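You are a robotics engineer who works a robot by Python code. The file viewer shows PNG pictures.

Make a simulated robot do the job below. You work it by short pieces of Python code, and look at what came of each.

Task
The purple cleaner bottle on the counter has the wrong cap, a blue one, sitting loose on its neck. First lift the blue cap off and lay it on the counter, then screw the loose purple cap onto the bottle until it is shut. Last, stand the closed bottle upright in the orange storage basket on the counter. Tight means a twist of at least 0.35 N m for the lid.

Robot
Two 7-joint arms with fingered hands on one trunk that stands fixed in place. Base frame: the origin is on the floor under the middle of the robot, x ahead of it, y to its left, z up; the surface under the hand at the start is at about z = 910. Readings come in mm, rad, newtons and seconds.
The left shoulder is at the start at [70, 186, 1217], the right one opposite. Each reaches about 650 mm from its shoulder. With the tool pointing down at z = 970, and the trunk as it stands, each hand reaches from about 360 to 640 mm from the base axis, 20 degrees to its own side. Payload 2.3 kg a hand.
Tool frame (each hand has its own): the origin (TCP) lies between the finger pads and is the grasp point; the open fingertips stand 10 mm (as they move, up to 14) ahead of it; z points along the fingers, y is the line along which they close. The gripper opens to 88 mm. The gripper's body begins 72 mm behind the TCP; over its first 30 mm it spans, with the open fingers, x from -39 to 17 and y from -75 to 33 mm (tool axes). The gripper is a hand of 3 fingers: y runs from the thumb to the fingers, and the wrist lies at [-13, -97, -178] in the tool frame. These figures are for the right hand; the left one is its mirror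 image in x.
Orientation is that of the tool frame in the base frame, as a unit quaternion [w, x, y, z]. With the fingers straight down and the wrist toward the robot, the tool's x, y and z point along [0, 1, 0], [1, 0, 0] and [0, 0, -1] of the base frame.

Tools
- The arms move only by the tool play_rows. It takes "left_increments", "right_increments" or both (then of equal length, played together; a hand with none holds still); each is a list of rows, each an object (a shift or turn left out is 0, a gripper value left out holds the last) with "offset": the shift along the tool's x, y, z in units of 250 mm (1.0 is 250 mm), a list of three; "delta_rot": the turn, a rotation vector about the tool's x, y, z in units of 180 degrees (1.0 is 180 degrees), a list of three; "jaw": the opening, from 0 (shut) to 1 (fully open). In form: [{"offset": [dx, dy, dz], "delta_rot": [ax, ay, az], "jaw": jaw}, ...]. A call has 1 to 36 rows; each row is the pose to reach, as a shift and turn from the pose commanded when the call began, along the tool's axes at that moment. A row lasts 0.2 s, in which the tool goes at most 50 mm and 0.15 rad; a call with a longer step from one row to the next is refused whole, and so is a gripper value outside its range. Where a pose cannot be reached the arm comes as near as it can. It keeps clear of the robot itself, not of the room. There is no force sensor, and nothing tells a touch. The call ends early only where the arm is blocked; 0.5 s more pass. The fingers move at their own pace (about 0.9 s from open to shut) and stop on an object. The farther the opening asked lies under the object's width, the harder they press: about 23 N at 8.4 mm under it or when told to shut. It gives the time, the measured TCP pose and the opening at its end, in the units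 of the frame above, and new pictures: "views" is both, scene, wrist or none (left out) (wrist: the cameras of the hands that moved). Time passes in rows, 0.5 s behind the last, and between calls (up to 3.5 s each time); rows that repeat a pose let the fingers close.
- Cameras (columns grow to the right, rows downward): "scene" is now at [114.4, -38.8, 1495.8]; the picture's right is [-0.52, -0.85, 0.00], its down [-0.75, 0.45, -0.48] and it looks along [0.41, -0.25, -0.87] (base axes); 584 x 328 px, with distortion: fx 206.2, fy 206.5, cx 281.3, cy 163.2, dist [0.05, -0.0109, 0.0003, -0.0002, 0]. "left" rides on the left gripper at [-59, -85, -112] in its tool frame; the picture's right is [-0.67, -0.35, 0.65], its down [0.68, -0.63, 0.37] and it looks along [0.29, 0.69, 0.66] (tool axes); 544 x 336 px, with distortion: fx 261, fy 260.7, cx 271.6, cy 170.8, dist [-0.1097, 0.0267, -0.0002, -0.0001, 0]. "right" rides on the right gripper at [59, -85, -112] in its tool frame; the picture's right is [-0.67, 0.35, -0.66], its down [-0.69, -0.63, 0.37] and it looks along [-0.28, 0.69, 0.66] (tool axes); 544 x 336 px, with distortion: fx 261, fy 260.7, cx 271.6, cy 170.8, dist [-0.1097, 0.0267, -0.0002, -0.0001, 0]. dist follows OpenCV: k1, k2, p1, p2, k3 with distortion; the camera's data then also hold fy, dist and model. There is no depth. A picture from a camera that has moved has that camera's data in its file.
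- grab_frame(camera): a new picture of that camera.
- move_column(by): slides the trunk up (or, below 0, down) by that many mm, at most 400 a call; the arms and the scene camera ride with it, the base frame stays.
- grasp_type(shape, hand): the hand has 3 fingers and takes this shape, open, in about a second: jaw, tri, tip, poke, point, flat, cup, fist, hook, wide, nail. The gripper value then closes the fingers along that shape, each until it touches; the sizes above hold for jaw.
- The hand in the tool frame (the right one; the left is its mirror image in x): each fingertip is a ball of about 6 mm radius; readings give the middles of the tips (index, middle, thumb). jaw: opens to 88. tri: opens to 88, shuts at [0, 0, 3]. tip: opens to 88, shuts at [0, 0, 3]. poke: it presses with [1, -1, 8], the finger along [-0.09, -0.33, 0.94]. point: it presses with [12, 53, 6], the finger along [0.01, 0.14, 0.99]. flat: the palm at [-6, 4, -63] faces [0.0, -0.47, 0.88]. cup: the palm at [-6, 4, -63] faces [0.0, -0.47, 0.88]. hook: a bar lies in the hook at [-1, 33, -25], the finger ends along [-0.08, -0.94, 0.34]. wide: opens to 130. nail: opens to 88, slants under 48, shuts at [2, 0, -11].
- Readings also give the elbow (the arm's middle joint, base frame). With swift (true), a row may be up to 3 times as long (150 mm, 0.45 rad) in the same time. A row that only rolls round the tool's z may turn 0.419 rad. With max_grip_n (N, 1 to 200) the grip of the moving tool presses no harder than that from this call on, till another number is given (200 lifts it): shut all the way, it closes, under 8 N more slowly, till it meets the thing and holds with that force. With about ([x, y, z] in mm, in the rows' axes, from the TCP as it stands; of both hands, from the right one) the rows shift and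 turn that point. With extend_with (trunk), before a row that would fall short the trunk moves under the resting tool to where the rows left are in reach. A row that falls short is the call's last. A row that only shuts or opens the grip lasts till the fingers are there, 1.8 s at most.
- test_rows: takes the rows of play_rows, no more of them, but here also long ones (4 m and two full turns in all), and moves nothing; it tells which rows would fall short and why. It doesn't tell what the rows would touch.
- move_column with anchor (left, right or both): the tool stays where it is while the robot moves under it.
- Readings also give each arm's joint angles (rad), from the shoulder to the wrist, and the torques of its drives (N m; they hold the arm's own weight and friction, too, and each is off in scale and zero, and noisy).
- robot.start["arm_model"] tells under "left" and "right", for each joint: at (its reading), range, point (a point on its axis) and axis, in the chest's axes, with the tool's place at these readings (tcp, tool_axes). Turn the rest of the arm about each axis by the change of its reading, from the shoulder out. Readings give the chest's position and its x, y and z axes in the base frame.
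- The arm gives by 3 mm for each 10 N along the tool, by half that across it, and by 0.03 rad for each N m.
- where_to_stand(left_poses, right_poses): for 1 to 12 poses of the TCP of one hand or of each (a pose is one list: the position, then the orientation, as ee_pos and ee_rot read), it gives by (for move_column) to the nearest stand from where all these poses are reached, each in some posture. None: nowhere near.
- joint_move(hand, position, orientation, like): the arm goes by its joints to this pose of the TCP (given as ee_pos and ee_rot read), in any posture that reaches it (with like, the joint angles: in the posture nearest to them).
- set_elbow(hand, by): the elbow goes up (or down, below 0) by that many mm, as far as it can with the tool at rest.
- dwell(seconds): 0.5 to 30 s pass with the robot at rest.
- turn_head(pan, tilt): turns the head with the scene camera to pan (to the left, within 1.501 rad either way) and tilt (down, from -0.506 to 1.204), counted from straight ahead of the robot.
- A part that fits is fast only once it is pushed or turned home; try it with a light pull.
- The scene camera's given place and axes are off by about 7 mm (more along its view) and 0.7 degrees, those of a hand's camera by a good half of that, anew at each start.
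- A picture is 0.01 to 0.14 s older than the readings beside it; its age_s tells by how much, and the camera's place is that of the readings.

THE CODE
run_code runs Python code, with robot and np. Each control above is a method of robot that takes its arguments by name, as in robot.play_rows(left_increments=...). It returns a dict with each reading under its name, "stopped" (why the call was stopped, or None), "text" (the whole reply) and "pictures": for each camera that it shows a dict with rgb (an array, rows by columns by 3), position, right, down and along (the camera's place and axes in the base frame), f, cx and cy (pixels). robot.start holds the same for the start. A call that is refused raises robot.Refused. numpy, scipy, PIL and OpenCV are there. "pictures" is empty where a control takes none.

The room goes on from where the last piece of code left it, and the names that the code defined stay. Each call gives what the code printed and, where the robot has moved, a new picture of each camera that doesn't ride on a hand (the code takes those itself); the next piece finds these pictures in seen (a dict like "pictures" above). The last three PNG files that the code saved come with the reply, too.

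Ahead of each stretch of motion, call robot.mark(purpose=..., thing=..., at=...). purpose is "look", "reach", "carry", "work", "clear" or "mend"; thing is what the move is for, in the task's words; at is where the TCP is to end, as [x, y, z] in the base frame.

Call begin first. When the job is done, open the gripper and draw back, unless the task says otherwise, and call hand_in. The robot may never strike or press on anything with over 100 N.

Request:
begin()

```text
The code runs in /workdir/runs/start0.
time_s: 0.0
left_ee_pos: [378.5, -4.2, 1273.0]
left_ee_rot: [-0.001, 0.707, 0.707, 0.0]
left_gripper_width: 87.8
left_shape: jaw
left_fingertips: [[-4.5, 48.9, 2.3], [9.7, 49.8, 3.0], [-0.8, -49.7, 1.1]]
left_joint angles: [2.506, 0.178, 1.447, 1.454, 1.861, 1.536, -1.887]
left_joint torques: [4.76, 1.24, 1.85, -1.64, -0.36, -0.15, 0.03]
left_elbow: [210.1, 200.2, 1399.9]
right_ee_pos: [272.4, -386.8, 1273.0]
right_ee_rot: [-0.001, 0.707, 0.707, 0.0]
right_gripper_width: 87.7
right_shape: jaw
right_fingertips: [[4.7, 49.7, 2.5], [-9.1, 50.2, 3.0], [-0.1, -49.9, 1.4]]
right_joint angles: [2.923, -0.082, -1.368, 1.662, -2.267, 1.41, 1.695]
right_joint torques: [2.95, -2.37, -0.95, -2.02, 0.31, -0.02, 0.03]
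right_elbow: [123.6, -188.5, 1441.0]
trunk travel left (down, up): [-775.0, 65.0]
chest position: [4.0, -2.0, 1218.7]
chest axes: [[1.0, 0.0004, -0.0033], [-0.0004, 1.0, 0.0018], [0.0033, -0.0018, 1.0]]
head pan, tilt: [-0.546, 1.061]
at 0 s; pictures: scene
```

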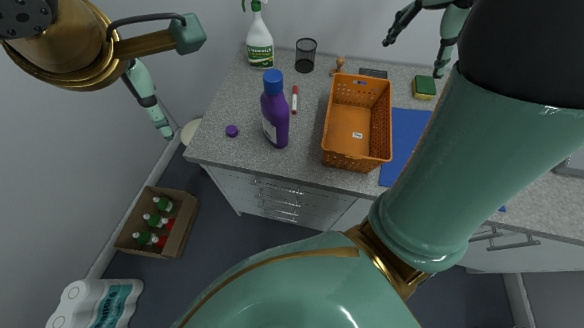

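```python
import json, cv2
from PIL import Image
print(robot.start.keys())
print(robot.start['arm_model'])
def save(p,name,s=2):
    im=Image.fromarray(p['rgb']); im=im.resize((im.width*s,im.height*s),Image.LANCZOS); im.save(name)
P={}
for c in ['scene','left','right']:
    r=robot.grab_frame(camera=c)
    print(r.keys())
    p=r['pictures'][c]; P[c]=p
    print({k:v for k,v in p.items() if k!='rgb'})
    save(p,c+'.png',3 if c=='scene' else 2)
```

```text
dict_keys(['stopped', 'text', 'time_s', 'left_ee_pos', 'left_ee_rot', 'left_gripper_width', 'left_shape', 'left_fingertips', 'left_joint angles', 'left_joint torques', 'left_elbow', 'right_ee_pos', 'right_ee_rot', 'right_gripper_width', 'right_shape', 'right_fingertips', 'right_joint angles', 'right_joint torques', 'right_elbow', 'trunk travel left (down, up)', 'chest position', 'chest axes', 'head pan, tilt', 'pictures', 'arm_model'])
{'left': {'at': [2.50699, 0.17802, 1.44723, 1.45456, 1.86052, 1.53519, -1.88705], 'range': [[-1.15192, 2.96706], [-0.40143, 2.56563], [-2.56563, 2.56563], [0.03491, 2.51327], [-2.86234, 2.86234], [-2.00713, 2.00713], [-3.00197, 3.00197]], 'point': [[66.0, 134.4, -0.3], [66.0, 188.1, -0.4], [105.9, 200.3, 54.1], [203.6, 206.4, 182.9], [234.5, 149.0, 211.9], [273.2, 12.6, 235.2], [306.5, 12.5, 191.5]], 'axis': [[0.0, -1.0, 0.0018], [-0.8072, 0.0011, 0.5903], [-0.581, -0.1784, -0.7941], [0.7882, 0.1202, -0.6036], [-0.2691, 0.9493, -0.1624], [0.7556, 0.3126, 0.5756], [-0.6064, 0.0017, 0.7951]], 'slides': [False, False, False, False, False, False, False], 'tcp': [371.1, -0.5, 58.0], 'tool_axes': [[-0.0004, 1.0, -0.0024], [1.0, 0.0004, 0.0058], [0.0058, -0.0024, -1.0]]}, 'right': {'at': [2.92343, -0.08255, -1.36834, 1.66138, -2.26683, 1.41023, 1.69437], 'range': [[-1.15192, 2.96706], [-0.40143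, 2.56563], [-2.56563, 2.56563], [0.03491, 2.51327], [-2.86234, 2.86234], [-2.00713, 2.00713], [-3.00197, 3.00197]], 'point': [[66.0, -130.1, 0.2], [66.0, -183.8, 0.3], [80.6, -178.0, 67.1], [119.5, -187.0, 223.9], [137.9, -253.3, 242.9], [165.7, -394.1, 235.6], [199.1, -394.2, 191.9]], 'axis': [[0.0, -1.0, 0.0018], [0.977, -0.0004, -0.2132], [0.2125, 0.0841, 0.9735], [0.9535, 0.1999, -0.2254], [0.1935, -0.9798, -0.0504], [0.7886, 0.1248, 0.6021], [0.607, -0.0023, -0.7947]], 'slides': [False, False, False, False, False, False, False], 'tcp': [263.8, -381.9, 58.4], 'tool_axes': [[0.0003, 1.0, -0.0027], [1.0, -0.0003, 0.0065], [0.0065, -0.0027, -1.0]]}}
dict_keys(['stopped', 'text', 'taken', 'pictures'])
{'position': array([ 114.4,  -38.8, 1495.8]), 'right': array([-5.191e-01, -8.547e-01,  2.000e-04]), 'down': array([-0.7479,  0.454 , -0.4843]), 'along': array([ 0.4139, -0.2515, -0.8749]), 'f': 206.2, 'cx': 281.3, 'cy': 163.2, 'fy': 206.5, 'dist': array([ 0.05  , -0.0109,  0.0003, -0.0002,  0.    ]), 'model': 'radial', 'age_s': 0.049}
dict_keys(['stopped', 'text', 'taken', 'pictures'])
{'position': array([ 295. ,  -64.3, 1386. ]), 'right': array([-0.3476, -0.6697, -0.6562]), 'down': array([-0.6305,  0.6851, -0.365 ]), 'along': array([ 0.694 ,  0.2868, -0.6604]), 'f': 261.0, 'cx': 271.6, 'cy': 170.8, 'fy': 260.7, 'dist': array([-1.097e-01,  2.670e-02, -2.000e-04, -1.000e-04,  0.000e+00]), 'model': 'radial', 'age_s': 0.034}
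dict_keys(['stopped', 'text', 'taken', 'pictures'])
{'position': array([ 186.6, -327.7, 1385.1]), 'right': array([ 0.3485, -0.6696,  0.6559]), 'down': array([-0.6297, -0.6856, -0.3653]), 'along': array([ 0.6944, -0.2857, -0.6605]), 'f': 261.0, 'cx': 271.6, 'cy': 170.8, 'fy': 260.7, 'dist': array([-1.097e-01,  2.670e-02, -2.000e-04, -1.000e-04,  0.000e+00]), 'model': 'radial', 'age_s': 0.036}
at 0 s; pictures: scene.png, left.png, right.png
```

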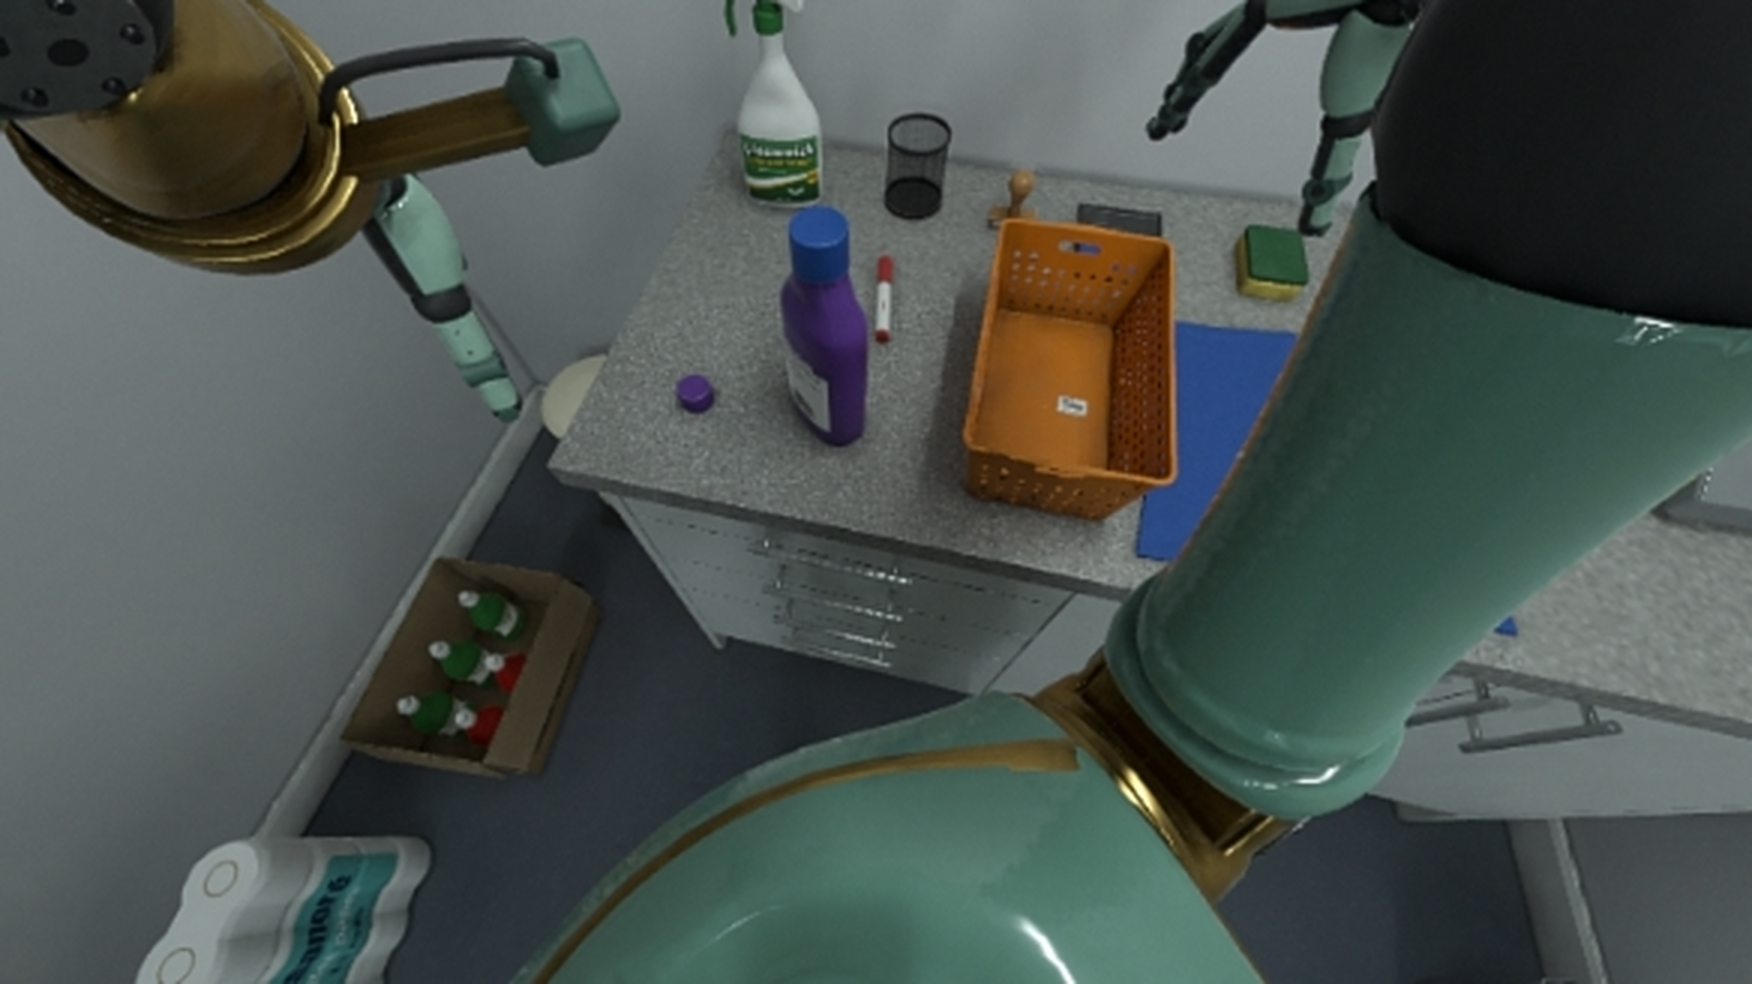

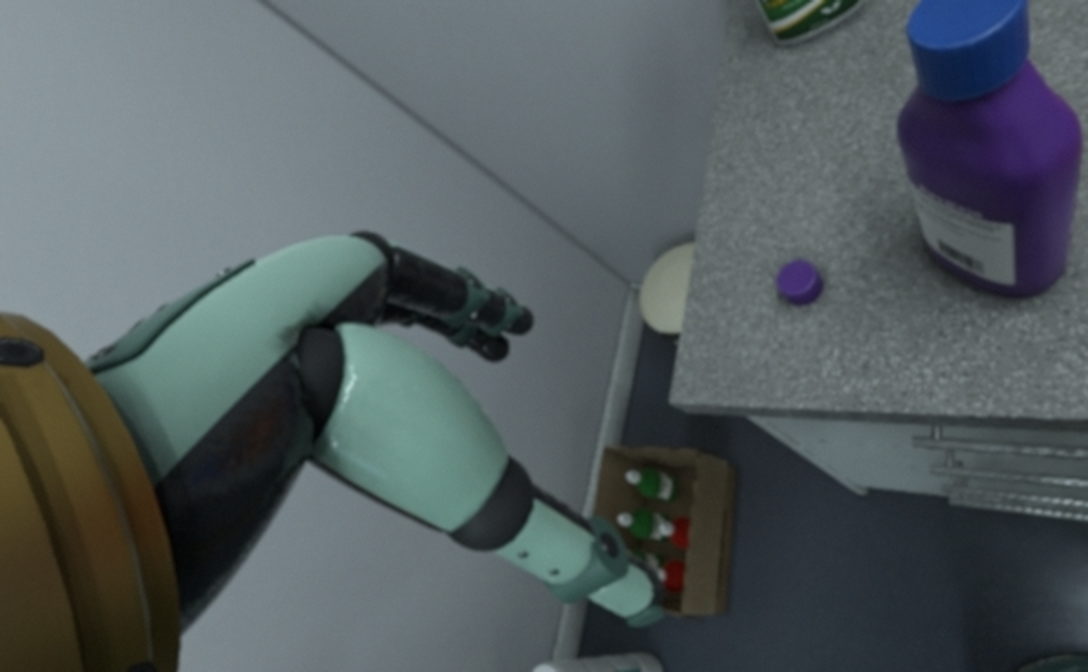

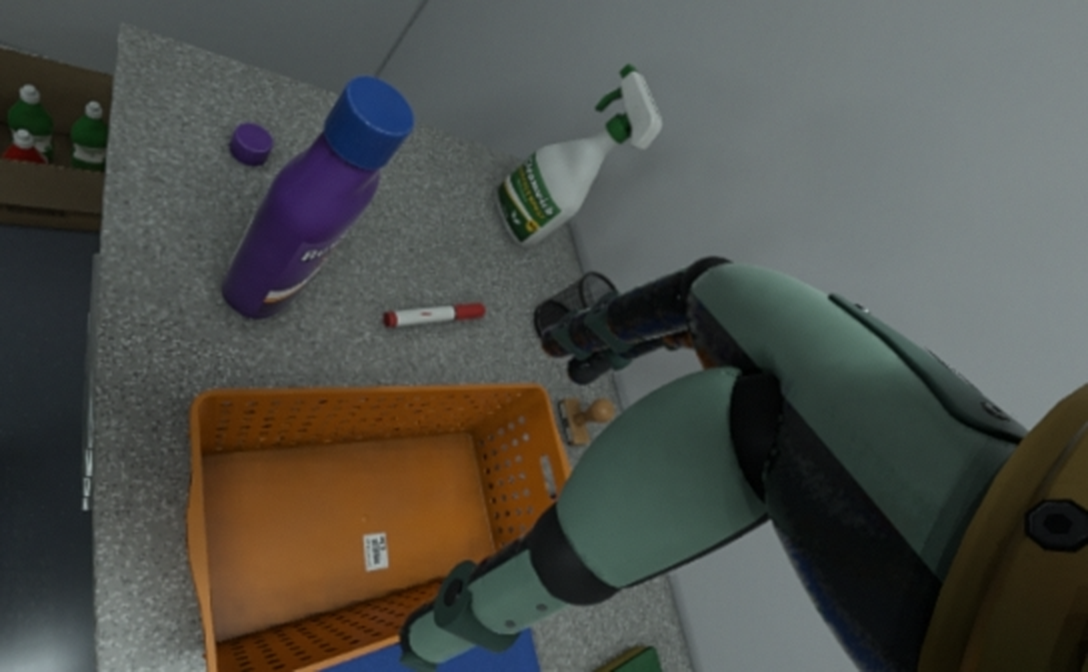

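```python
from scipy.spatial.transform import Rotation as Rot
from scipy.optimize import least_squares
from PIL import ImageDraw
def Kd(p):
    return np.array([[p['f'],0,p['cx']],[0,p['fy'],p['cy']],[0,0,1.]]), np.array(p['dist'],float)
def Rc(p): return np.array([p['right'],p['down'],p['along']],float)
def ray(p,uv):
    K,d=Kd(p)
    n=cv2.undistortPointsIter(np.array([[uv]],float),K,d,None,None,(3,100,1e-9))[0,0]
    v=Rc(p).T@np.array([n[0],n[1],1.]); return np.array(p['position'],float), v/np.linalg.norm(v)
def proj(p,X):
    K,d=Kd(p); X=np.atleast_2d(np.array(X,float))
    Xc=(X-p['position'])@Rc(p).T
    uv,_=cv2.projectPoints(Xc,np.zeros(3),np.zeros(3),K,d); return uv[:,0]
def onz(p,uv,z):
    o,v=ray(p,uv); return o+v*(z-o[2])/v[2]
def tri(obs):
    A=np.zeros((3,3));b=np.zeros(3);rs=[ray(p,uv) for p,uv in obs]
    for o,v in rs:
        M=np.eye(3)-np.outer(v,v);A+=M;b+=M@o
    X=np.linalg.solve(A,b)
    return X,[round(float(np.linalg.norm(np.cross(X-o,v))),1) for o,v in rs]
def crop(p,box,s,name=None,polys=(),grid=10):
    x0,y0,x1,y1=box
    im=Image.fromarray(p['rgb']).crop(box).resize(((x1-x0)*s,(y1-y0)*s),Image.BICUBIC)
    d=ImageDraw.Draw(im)
    if grid:
        for x in range((x0//grid+1)*grid,x1,grid):
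            X=(x-x0+.5)*s; d.line([(X,0),(X,7)],fill=(255,255,0)); d.text((X+2,8),str(x),fill=(255,255,0))
        for y in range((y0//grid+1)*grid,y1,grid):
            Y=(y-y0+.5)*s; d.line([(0,Y),(7,Y)],fill=(255,255,0)); d.text((9,Y-4),str(y),fill=(255,255,0))
    for poly in polys:
        pts=[((u-x0+.5)*s,(v-y0+.5)*s) for u,v in poly]
        if len(pts)==1:
            u,v=pts[0]; d.ellipse([u-2,v-2,u+2,v+2],fill=(255,0,0))
        else: d.line(pts,fill=(255,0,0),width=1)
    if name: im.save(name)
    return im
P0=dict(P)
crop(P['scene'],(215,60,315,160),10,'a.png')
crop(P['left'],(375,0,544,170),6,'b.png')
crop(P['right'],(100,25,230,170),7,'c.png')
```

```text
at 0 s; pictures: a.png, b.png, c.png
```

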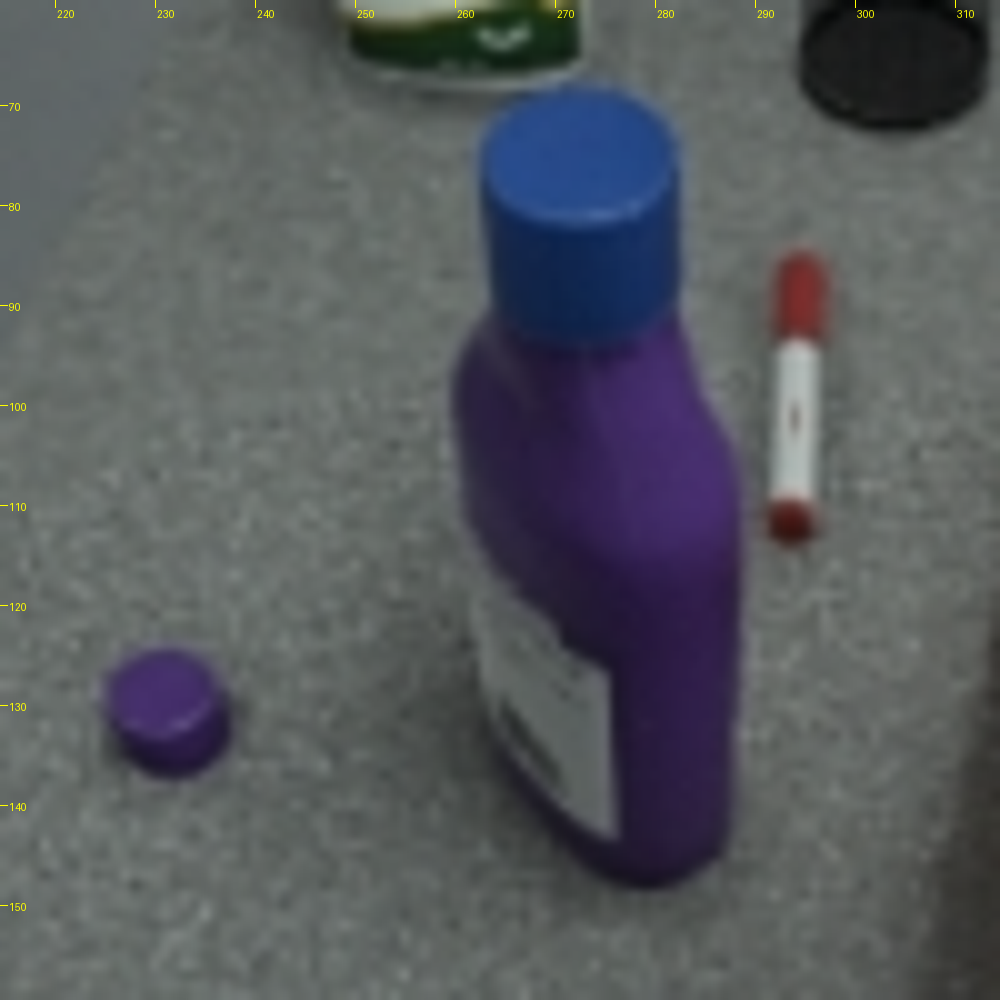

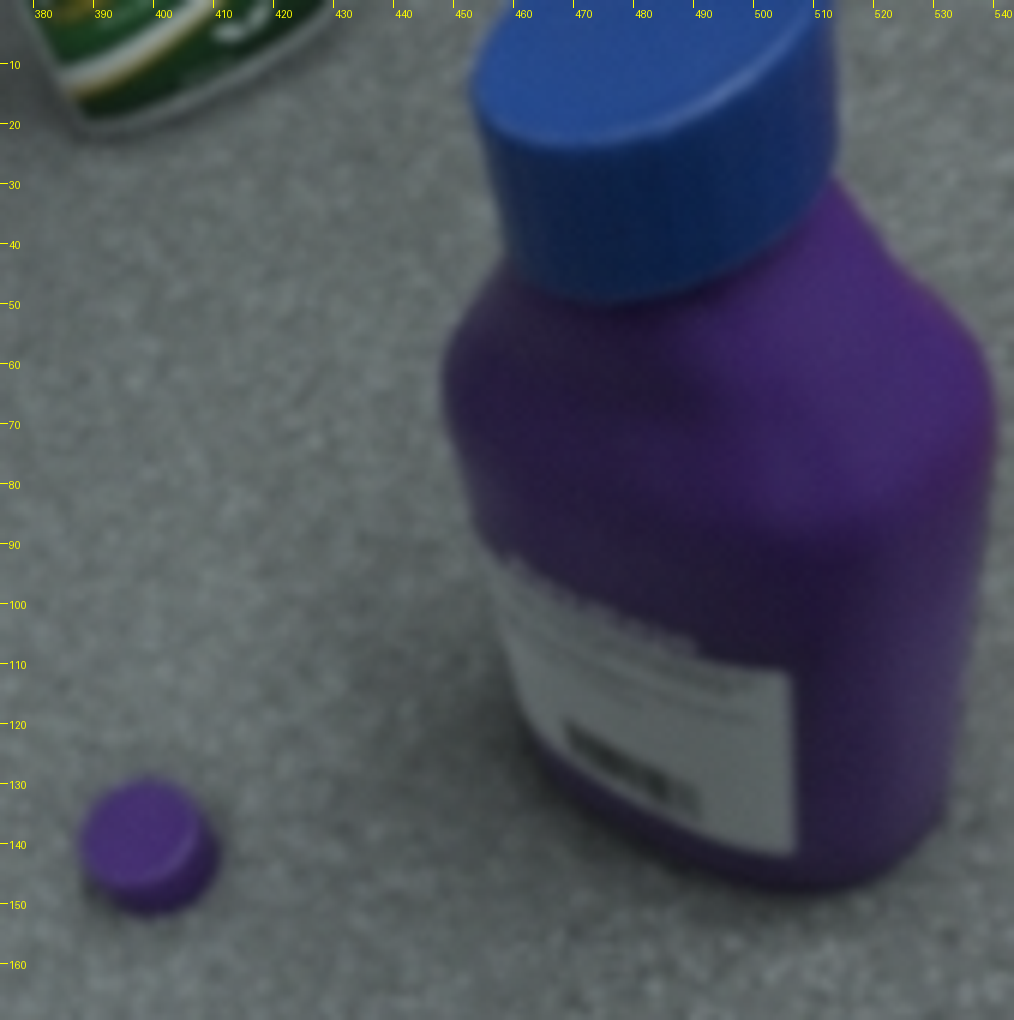

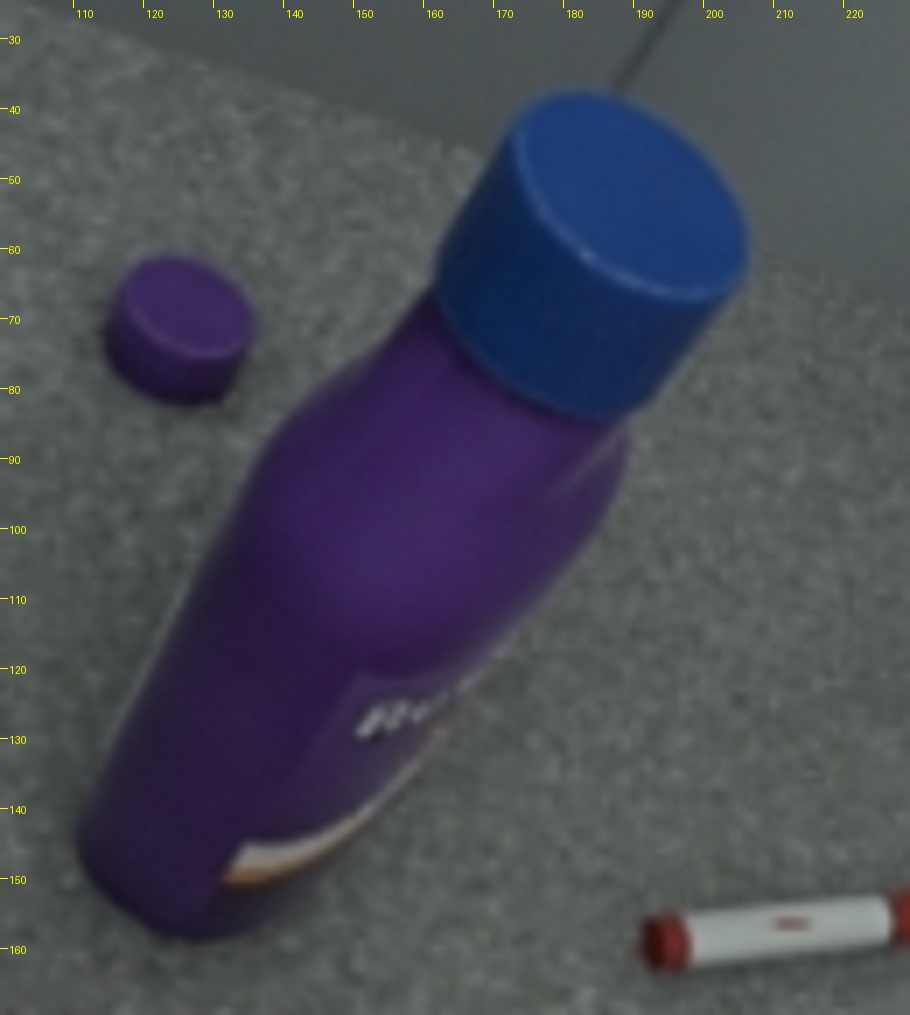

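```python
S,L,R_=P0['scene'],P0['left'],P0['right']
np.set_printoptions(precision=1,suppress=True)
print('blue top',tri([(S,(272.5,74.8)),(R_,(189.8,52.3))]))
print('purple top',tri([(S,(230.7,128.5)),(L,(397.7,138.2)),(R_,(126.3,68.2))]))
print('purple top LR',tri([(L,(397.7,138.2)),(R_,(126.3,68.2))]))
print('corner',tri([(S,(183.3,154.5)),(L,(335,200.5)),(R_,(60,11.3))]))
print('marker',tri([(S,(293.5,111.7)),(R_,(193.5,159.3))]))
crop(S,(310,60,410,185),8,'a.png')
crop(R_,(80,180,300,336),5,'b.png')
```

```text
blue top (array([ 487.4, -242.9, 1154.3]), [7.6, 7.6])
purple top (array([ 585.1, -125.9,  926. ]), [6.0, 5.4, 9.7])
purple top LR (array([ 582. , -127.3,  925.5]), [7.2, 7.2])
corner (array([590.6,  51.6, 899.3]), [3.8, 6.6, 9.7])
marker (array([ 544.1, -357.4,  911.8]), [8.7, 8.7])
at 0 s; pictures: a.png, b.png
```

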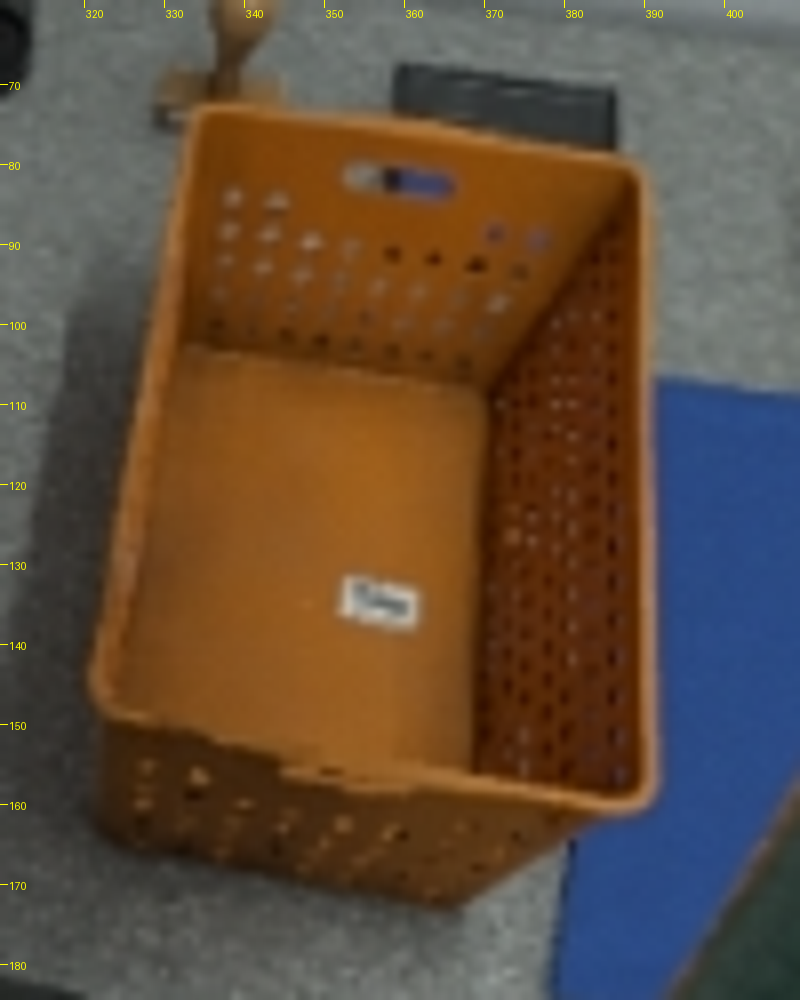

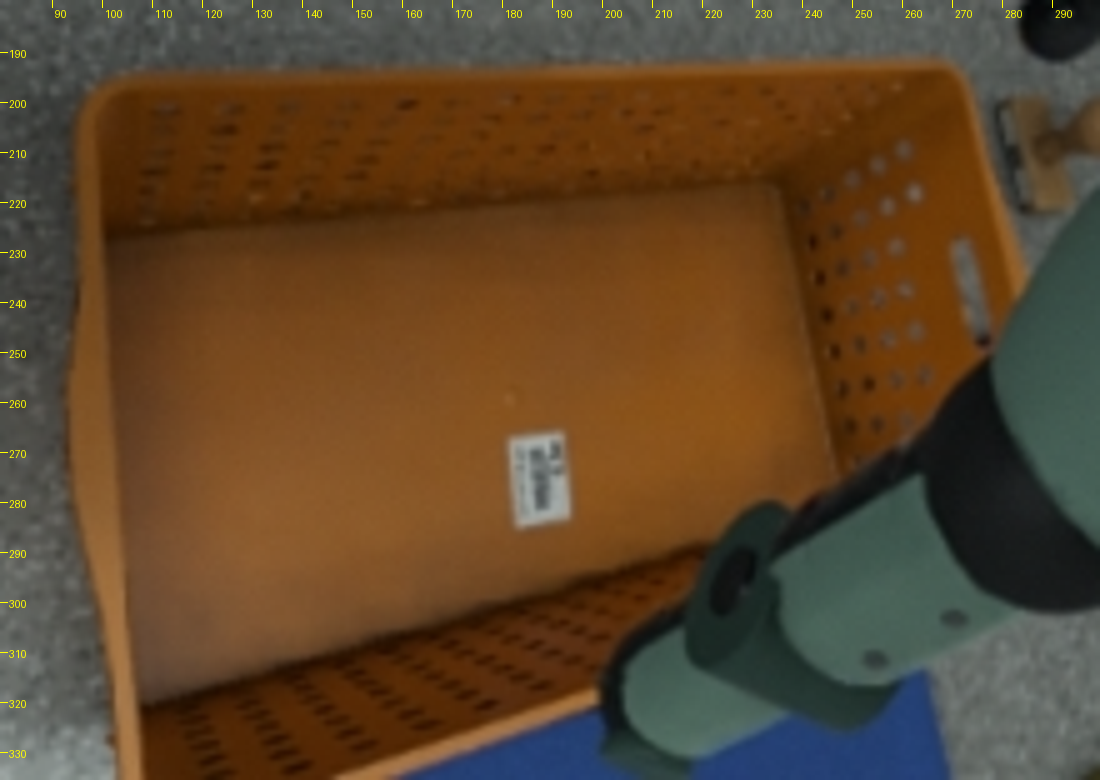

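```python
def q2R(q): return Rot.from_quat([q[1],q[2],q[3],q[0]]).as_matrix()
def R2q(R):
    q=Rot.from_matrix(R).as_quat(); return [q[3],q[0],q[1],q[2]]
st=robot.start
def tips(st,h):
    return np.array(st[h+'_ee_pos'])+np.array(st[h+'_fingertips'])@q2R(st[h+'_ee_rot']).T
def ball(p,X,r):
    o=np.array(p['position']); v=X-o; v/=np.linalg.norm(v)
    a=np.cross(v,[0.3,0.2,1]);a/=np.linalg.norm(a);b=np.cross(v,a)
    t=np.linspace(0,2*np.pi,30); return proj(p,X+r*(np.outer(np.cos(t),a)+np.outer(np.sin(t),b)))
tl,tr=tips(st,'left'),tips(st,'right')
print(proj(L,tl),proj(R_,tr),proj(S,tl),proj(S,tr))
a=crop(L,(220,130,290,200),7,None,[ball(L,X,6) for X in tl])
b=crop(L,(285,260,355,330),7,None,[ball(L,X,6) for X in tl])
c=crop(R_,(255,135,325,205),7,None,[ball(R_,X,6) for X in tr])
d=crop(R_,(185,266,255,336),7,None,[ball(R_,X,6) for X in tr])
def tile(ims,n,name):
    w=max(i.width for i in ims);h=max(i.height for i in ims)
    o=Image.new('RGB',(w*n,h*((len(ims)+n-1)//n)))
    for k,i in enumerate(ims): o.paste(i,((k%n)*w,(k//n)*h))
    o.save(name)
tile([a,b,c,d],2,'a.png')
a=crop(S,(135,95,195,155),9,None,[ball(S,X,6) for X in tl])
b=crop(S,(375,20,455,90),8,None,[ball(S,X,6) for X in tr])
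tile([a,b],2,'b.png')
```

```text
[[260.9 166.2]
 [248.3 179.3]
 [322.6 303.6]] [[283.5 162.2]
 [295.6 175.2]
 [223.4 299.4]] [[157.   89.6]
 [147.4  93. ]
 [175.2 135.5]] [[387.3  47.6]
 [392.8  45.1]
 [437.2  78.9]]
at 0 s; pictures: a.png, b.png
```

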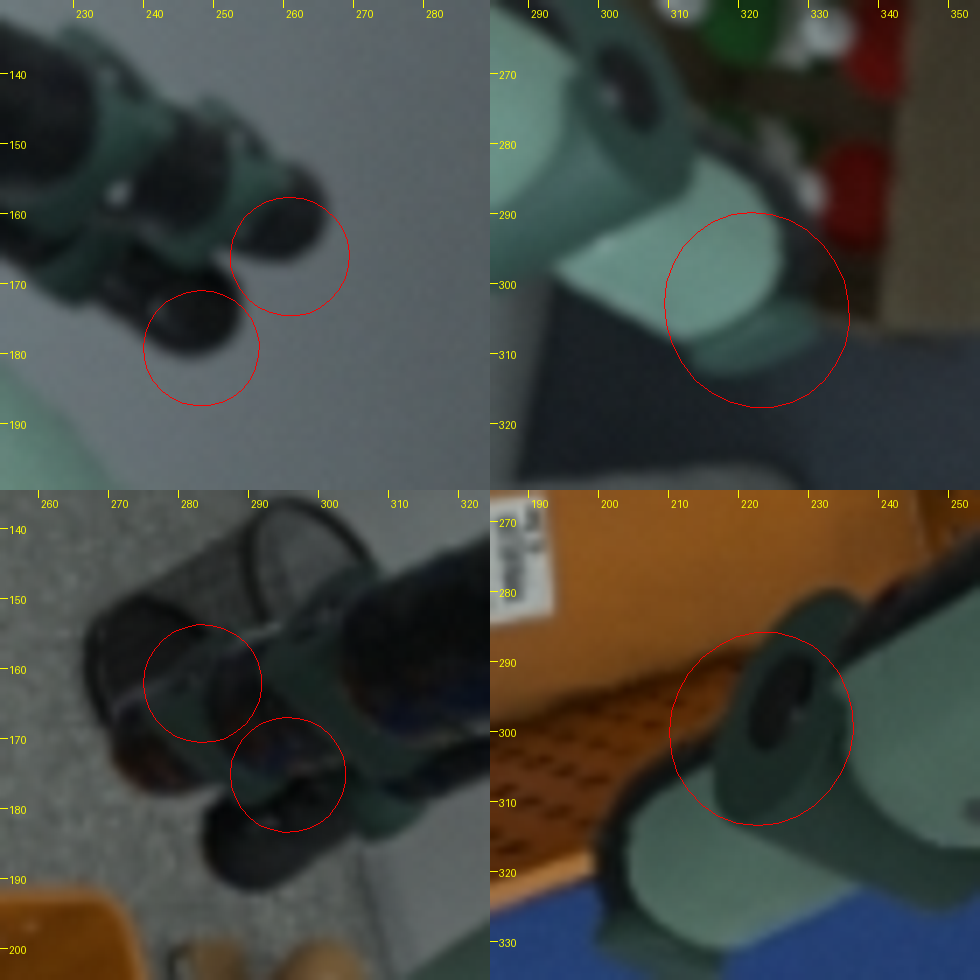

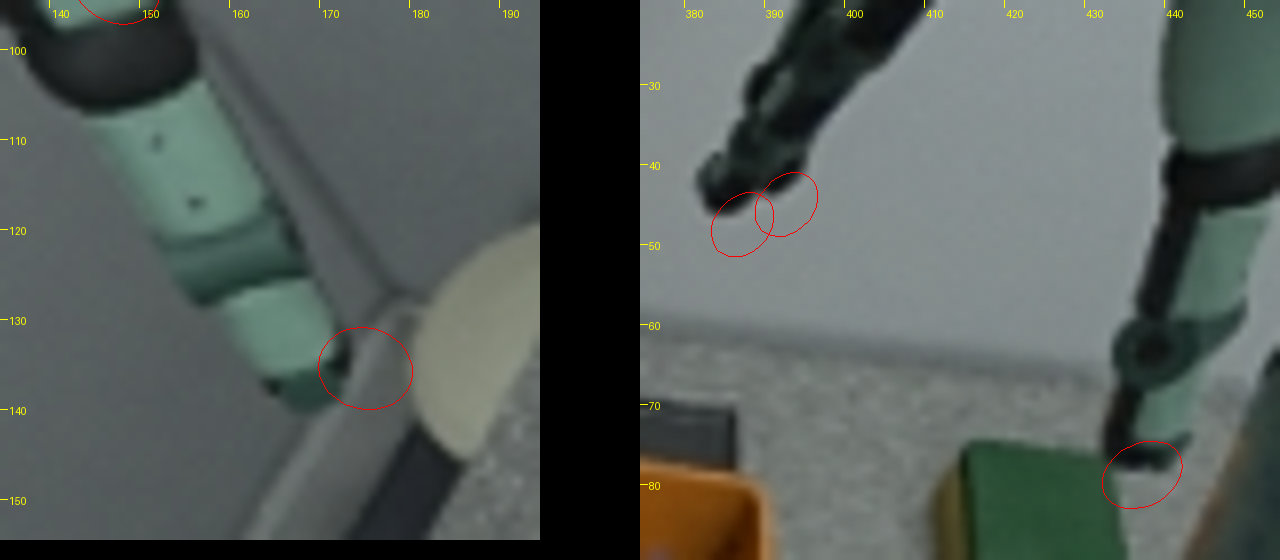

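```python
tile([crop(S,(110,180,210,265),8),crop(L,(280,210,380,320),7),crop(R_,(0,5,100,115),7),crop(S,(170,110,250,180),9)],2,'a.png')
tile([crop(S,(235,0,350,120),6),crop(R_,(180,25,340,230),4),crop(L,(300,110,390,220),7),crop(L,(440,190,544,270),7)],2,'b.png')
def rectify(p,z=908,x=(150,900),y=(-750,150),s=1.0):
    xs=np.arange(x[1],x[0],-s); ys=np.arange(y[1],y[0],-s)
    X,Y=np.meshgrid(xs,ys,indexing='ij')
    W=np.stack([X.ravel(),Y.ravel(),np.full(X.size,z)],1)
    Xc=(W-p['position'])@Rc(p).T
    xn=Xc[:,0]/Xc[:,2];yn=Xc[:,1]/Xc[:,2];r2=xn**2+yn**2;k=p['dist']
    f=1+k[0]*r2+k[1]*r2**2
    u=p['f']*(xn*f+2*k[2]*xn*yn+k[3]*(r2+2*xn**2))+p['cx'];v=p['fy']*(yn*f+k[2]*(r2+2*yn**2)+2*k[3]*xn*yn)+p['cy']
    u[(Xc[:,2]<1)|(r2>3)]=-10
    return cv2.remap(p['rgb'],u.reshape(X.shape).astype('f4'),v.reshape(X.shape).astype('f4'),cv2.INTER_CUBIC)
tile([Image.fromarray(rectify(p,s=1.5)) for p in (S,L,R_)],3,'c.png')
```

```text
at 0 s; pictures: a.png, b.png, c.png
```

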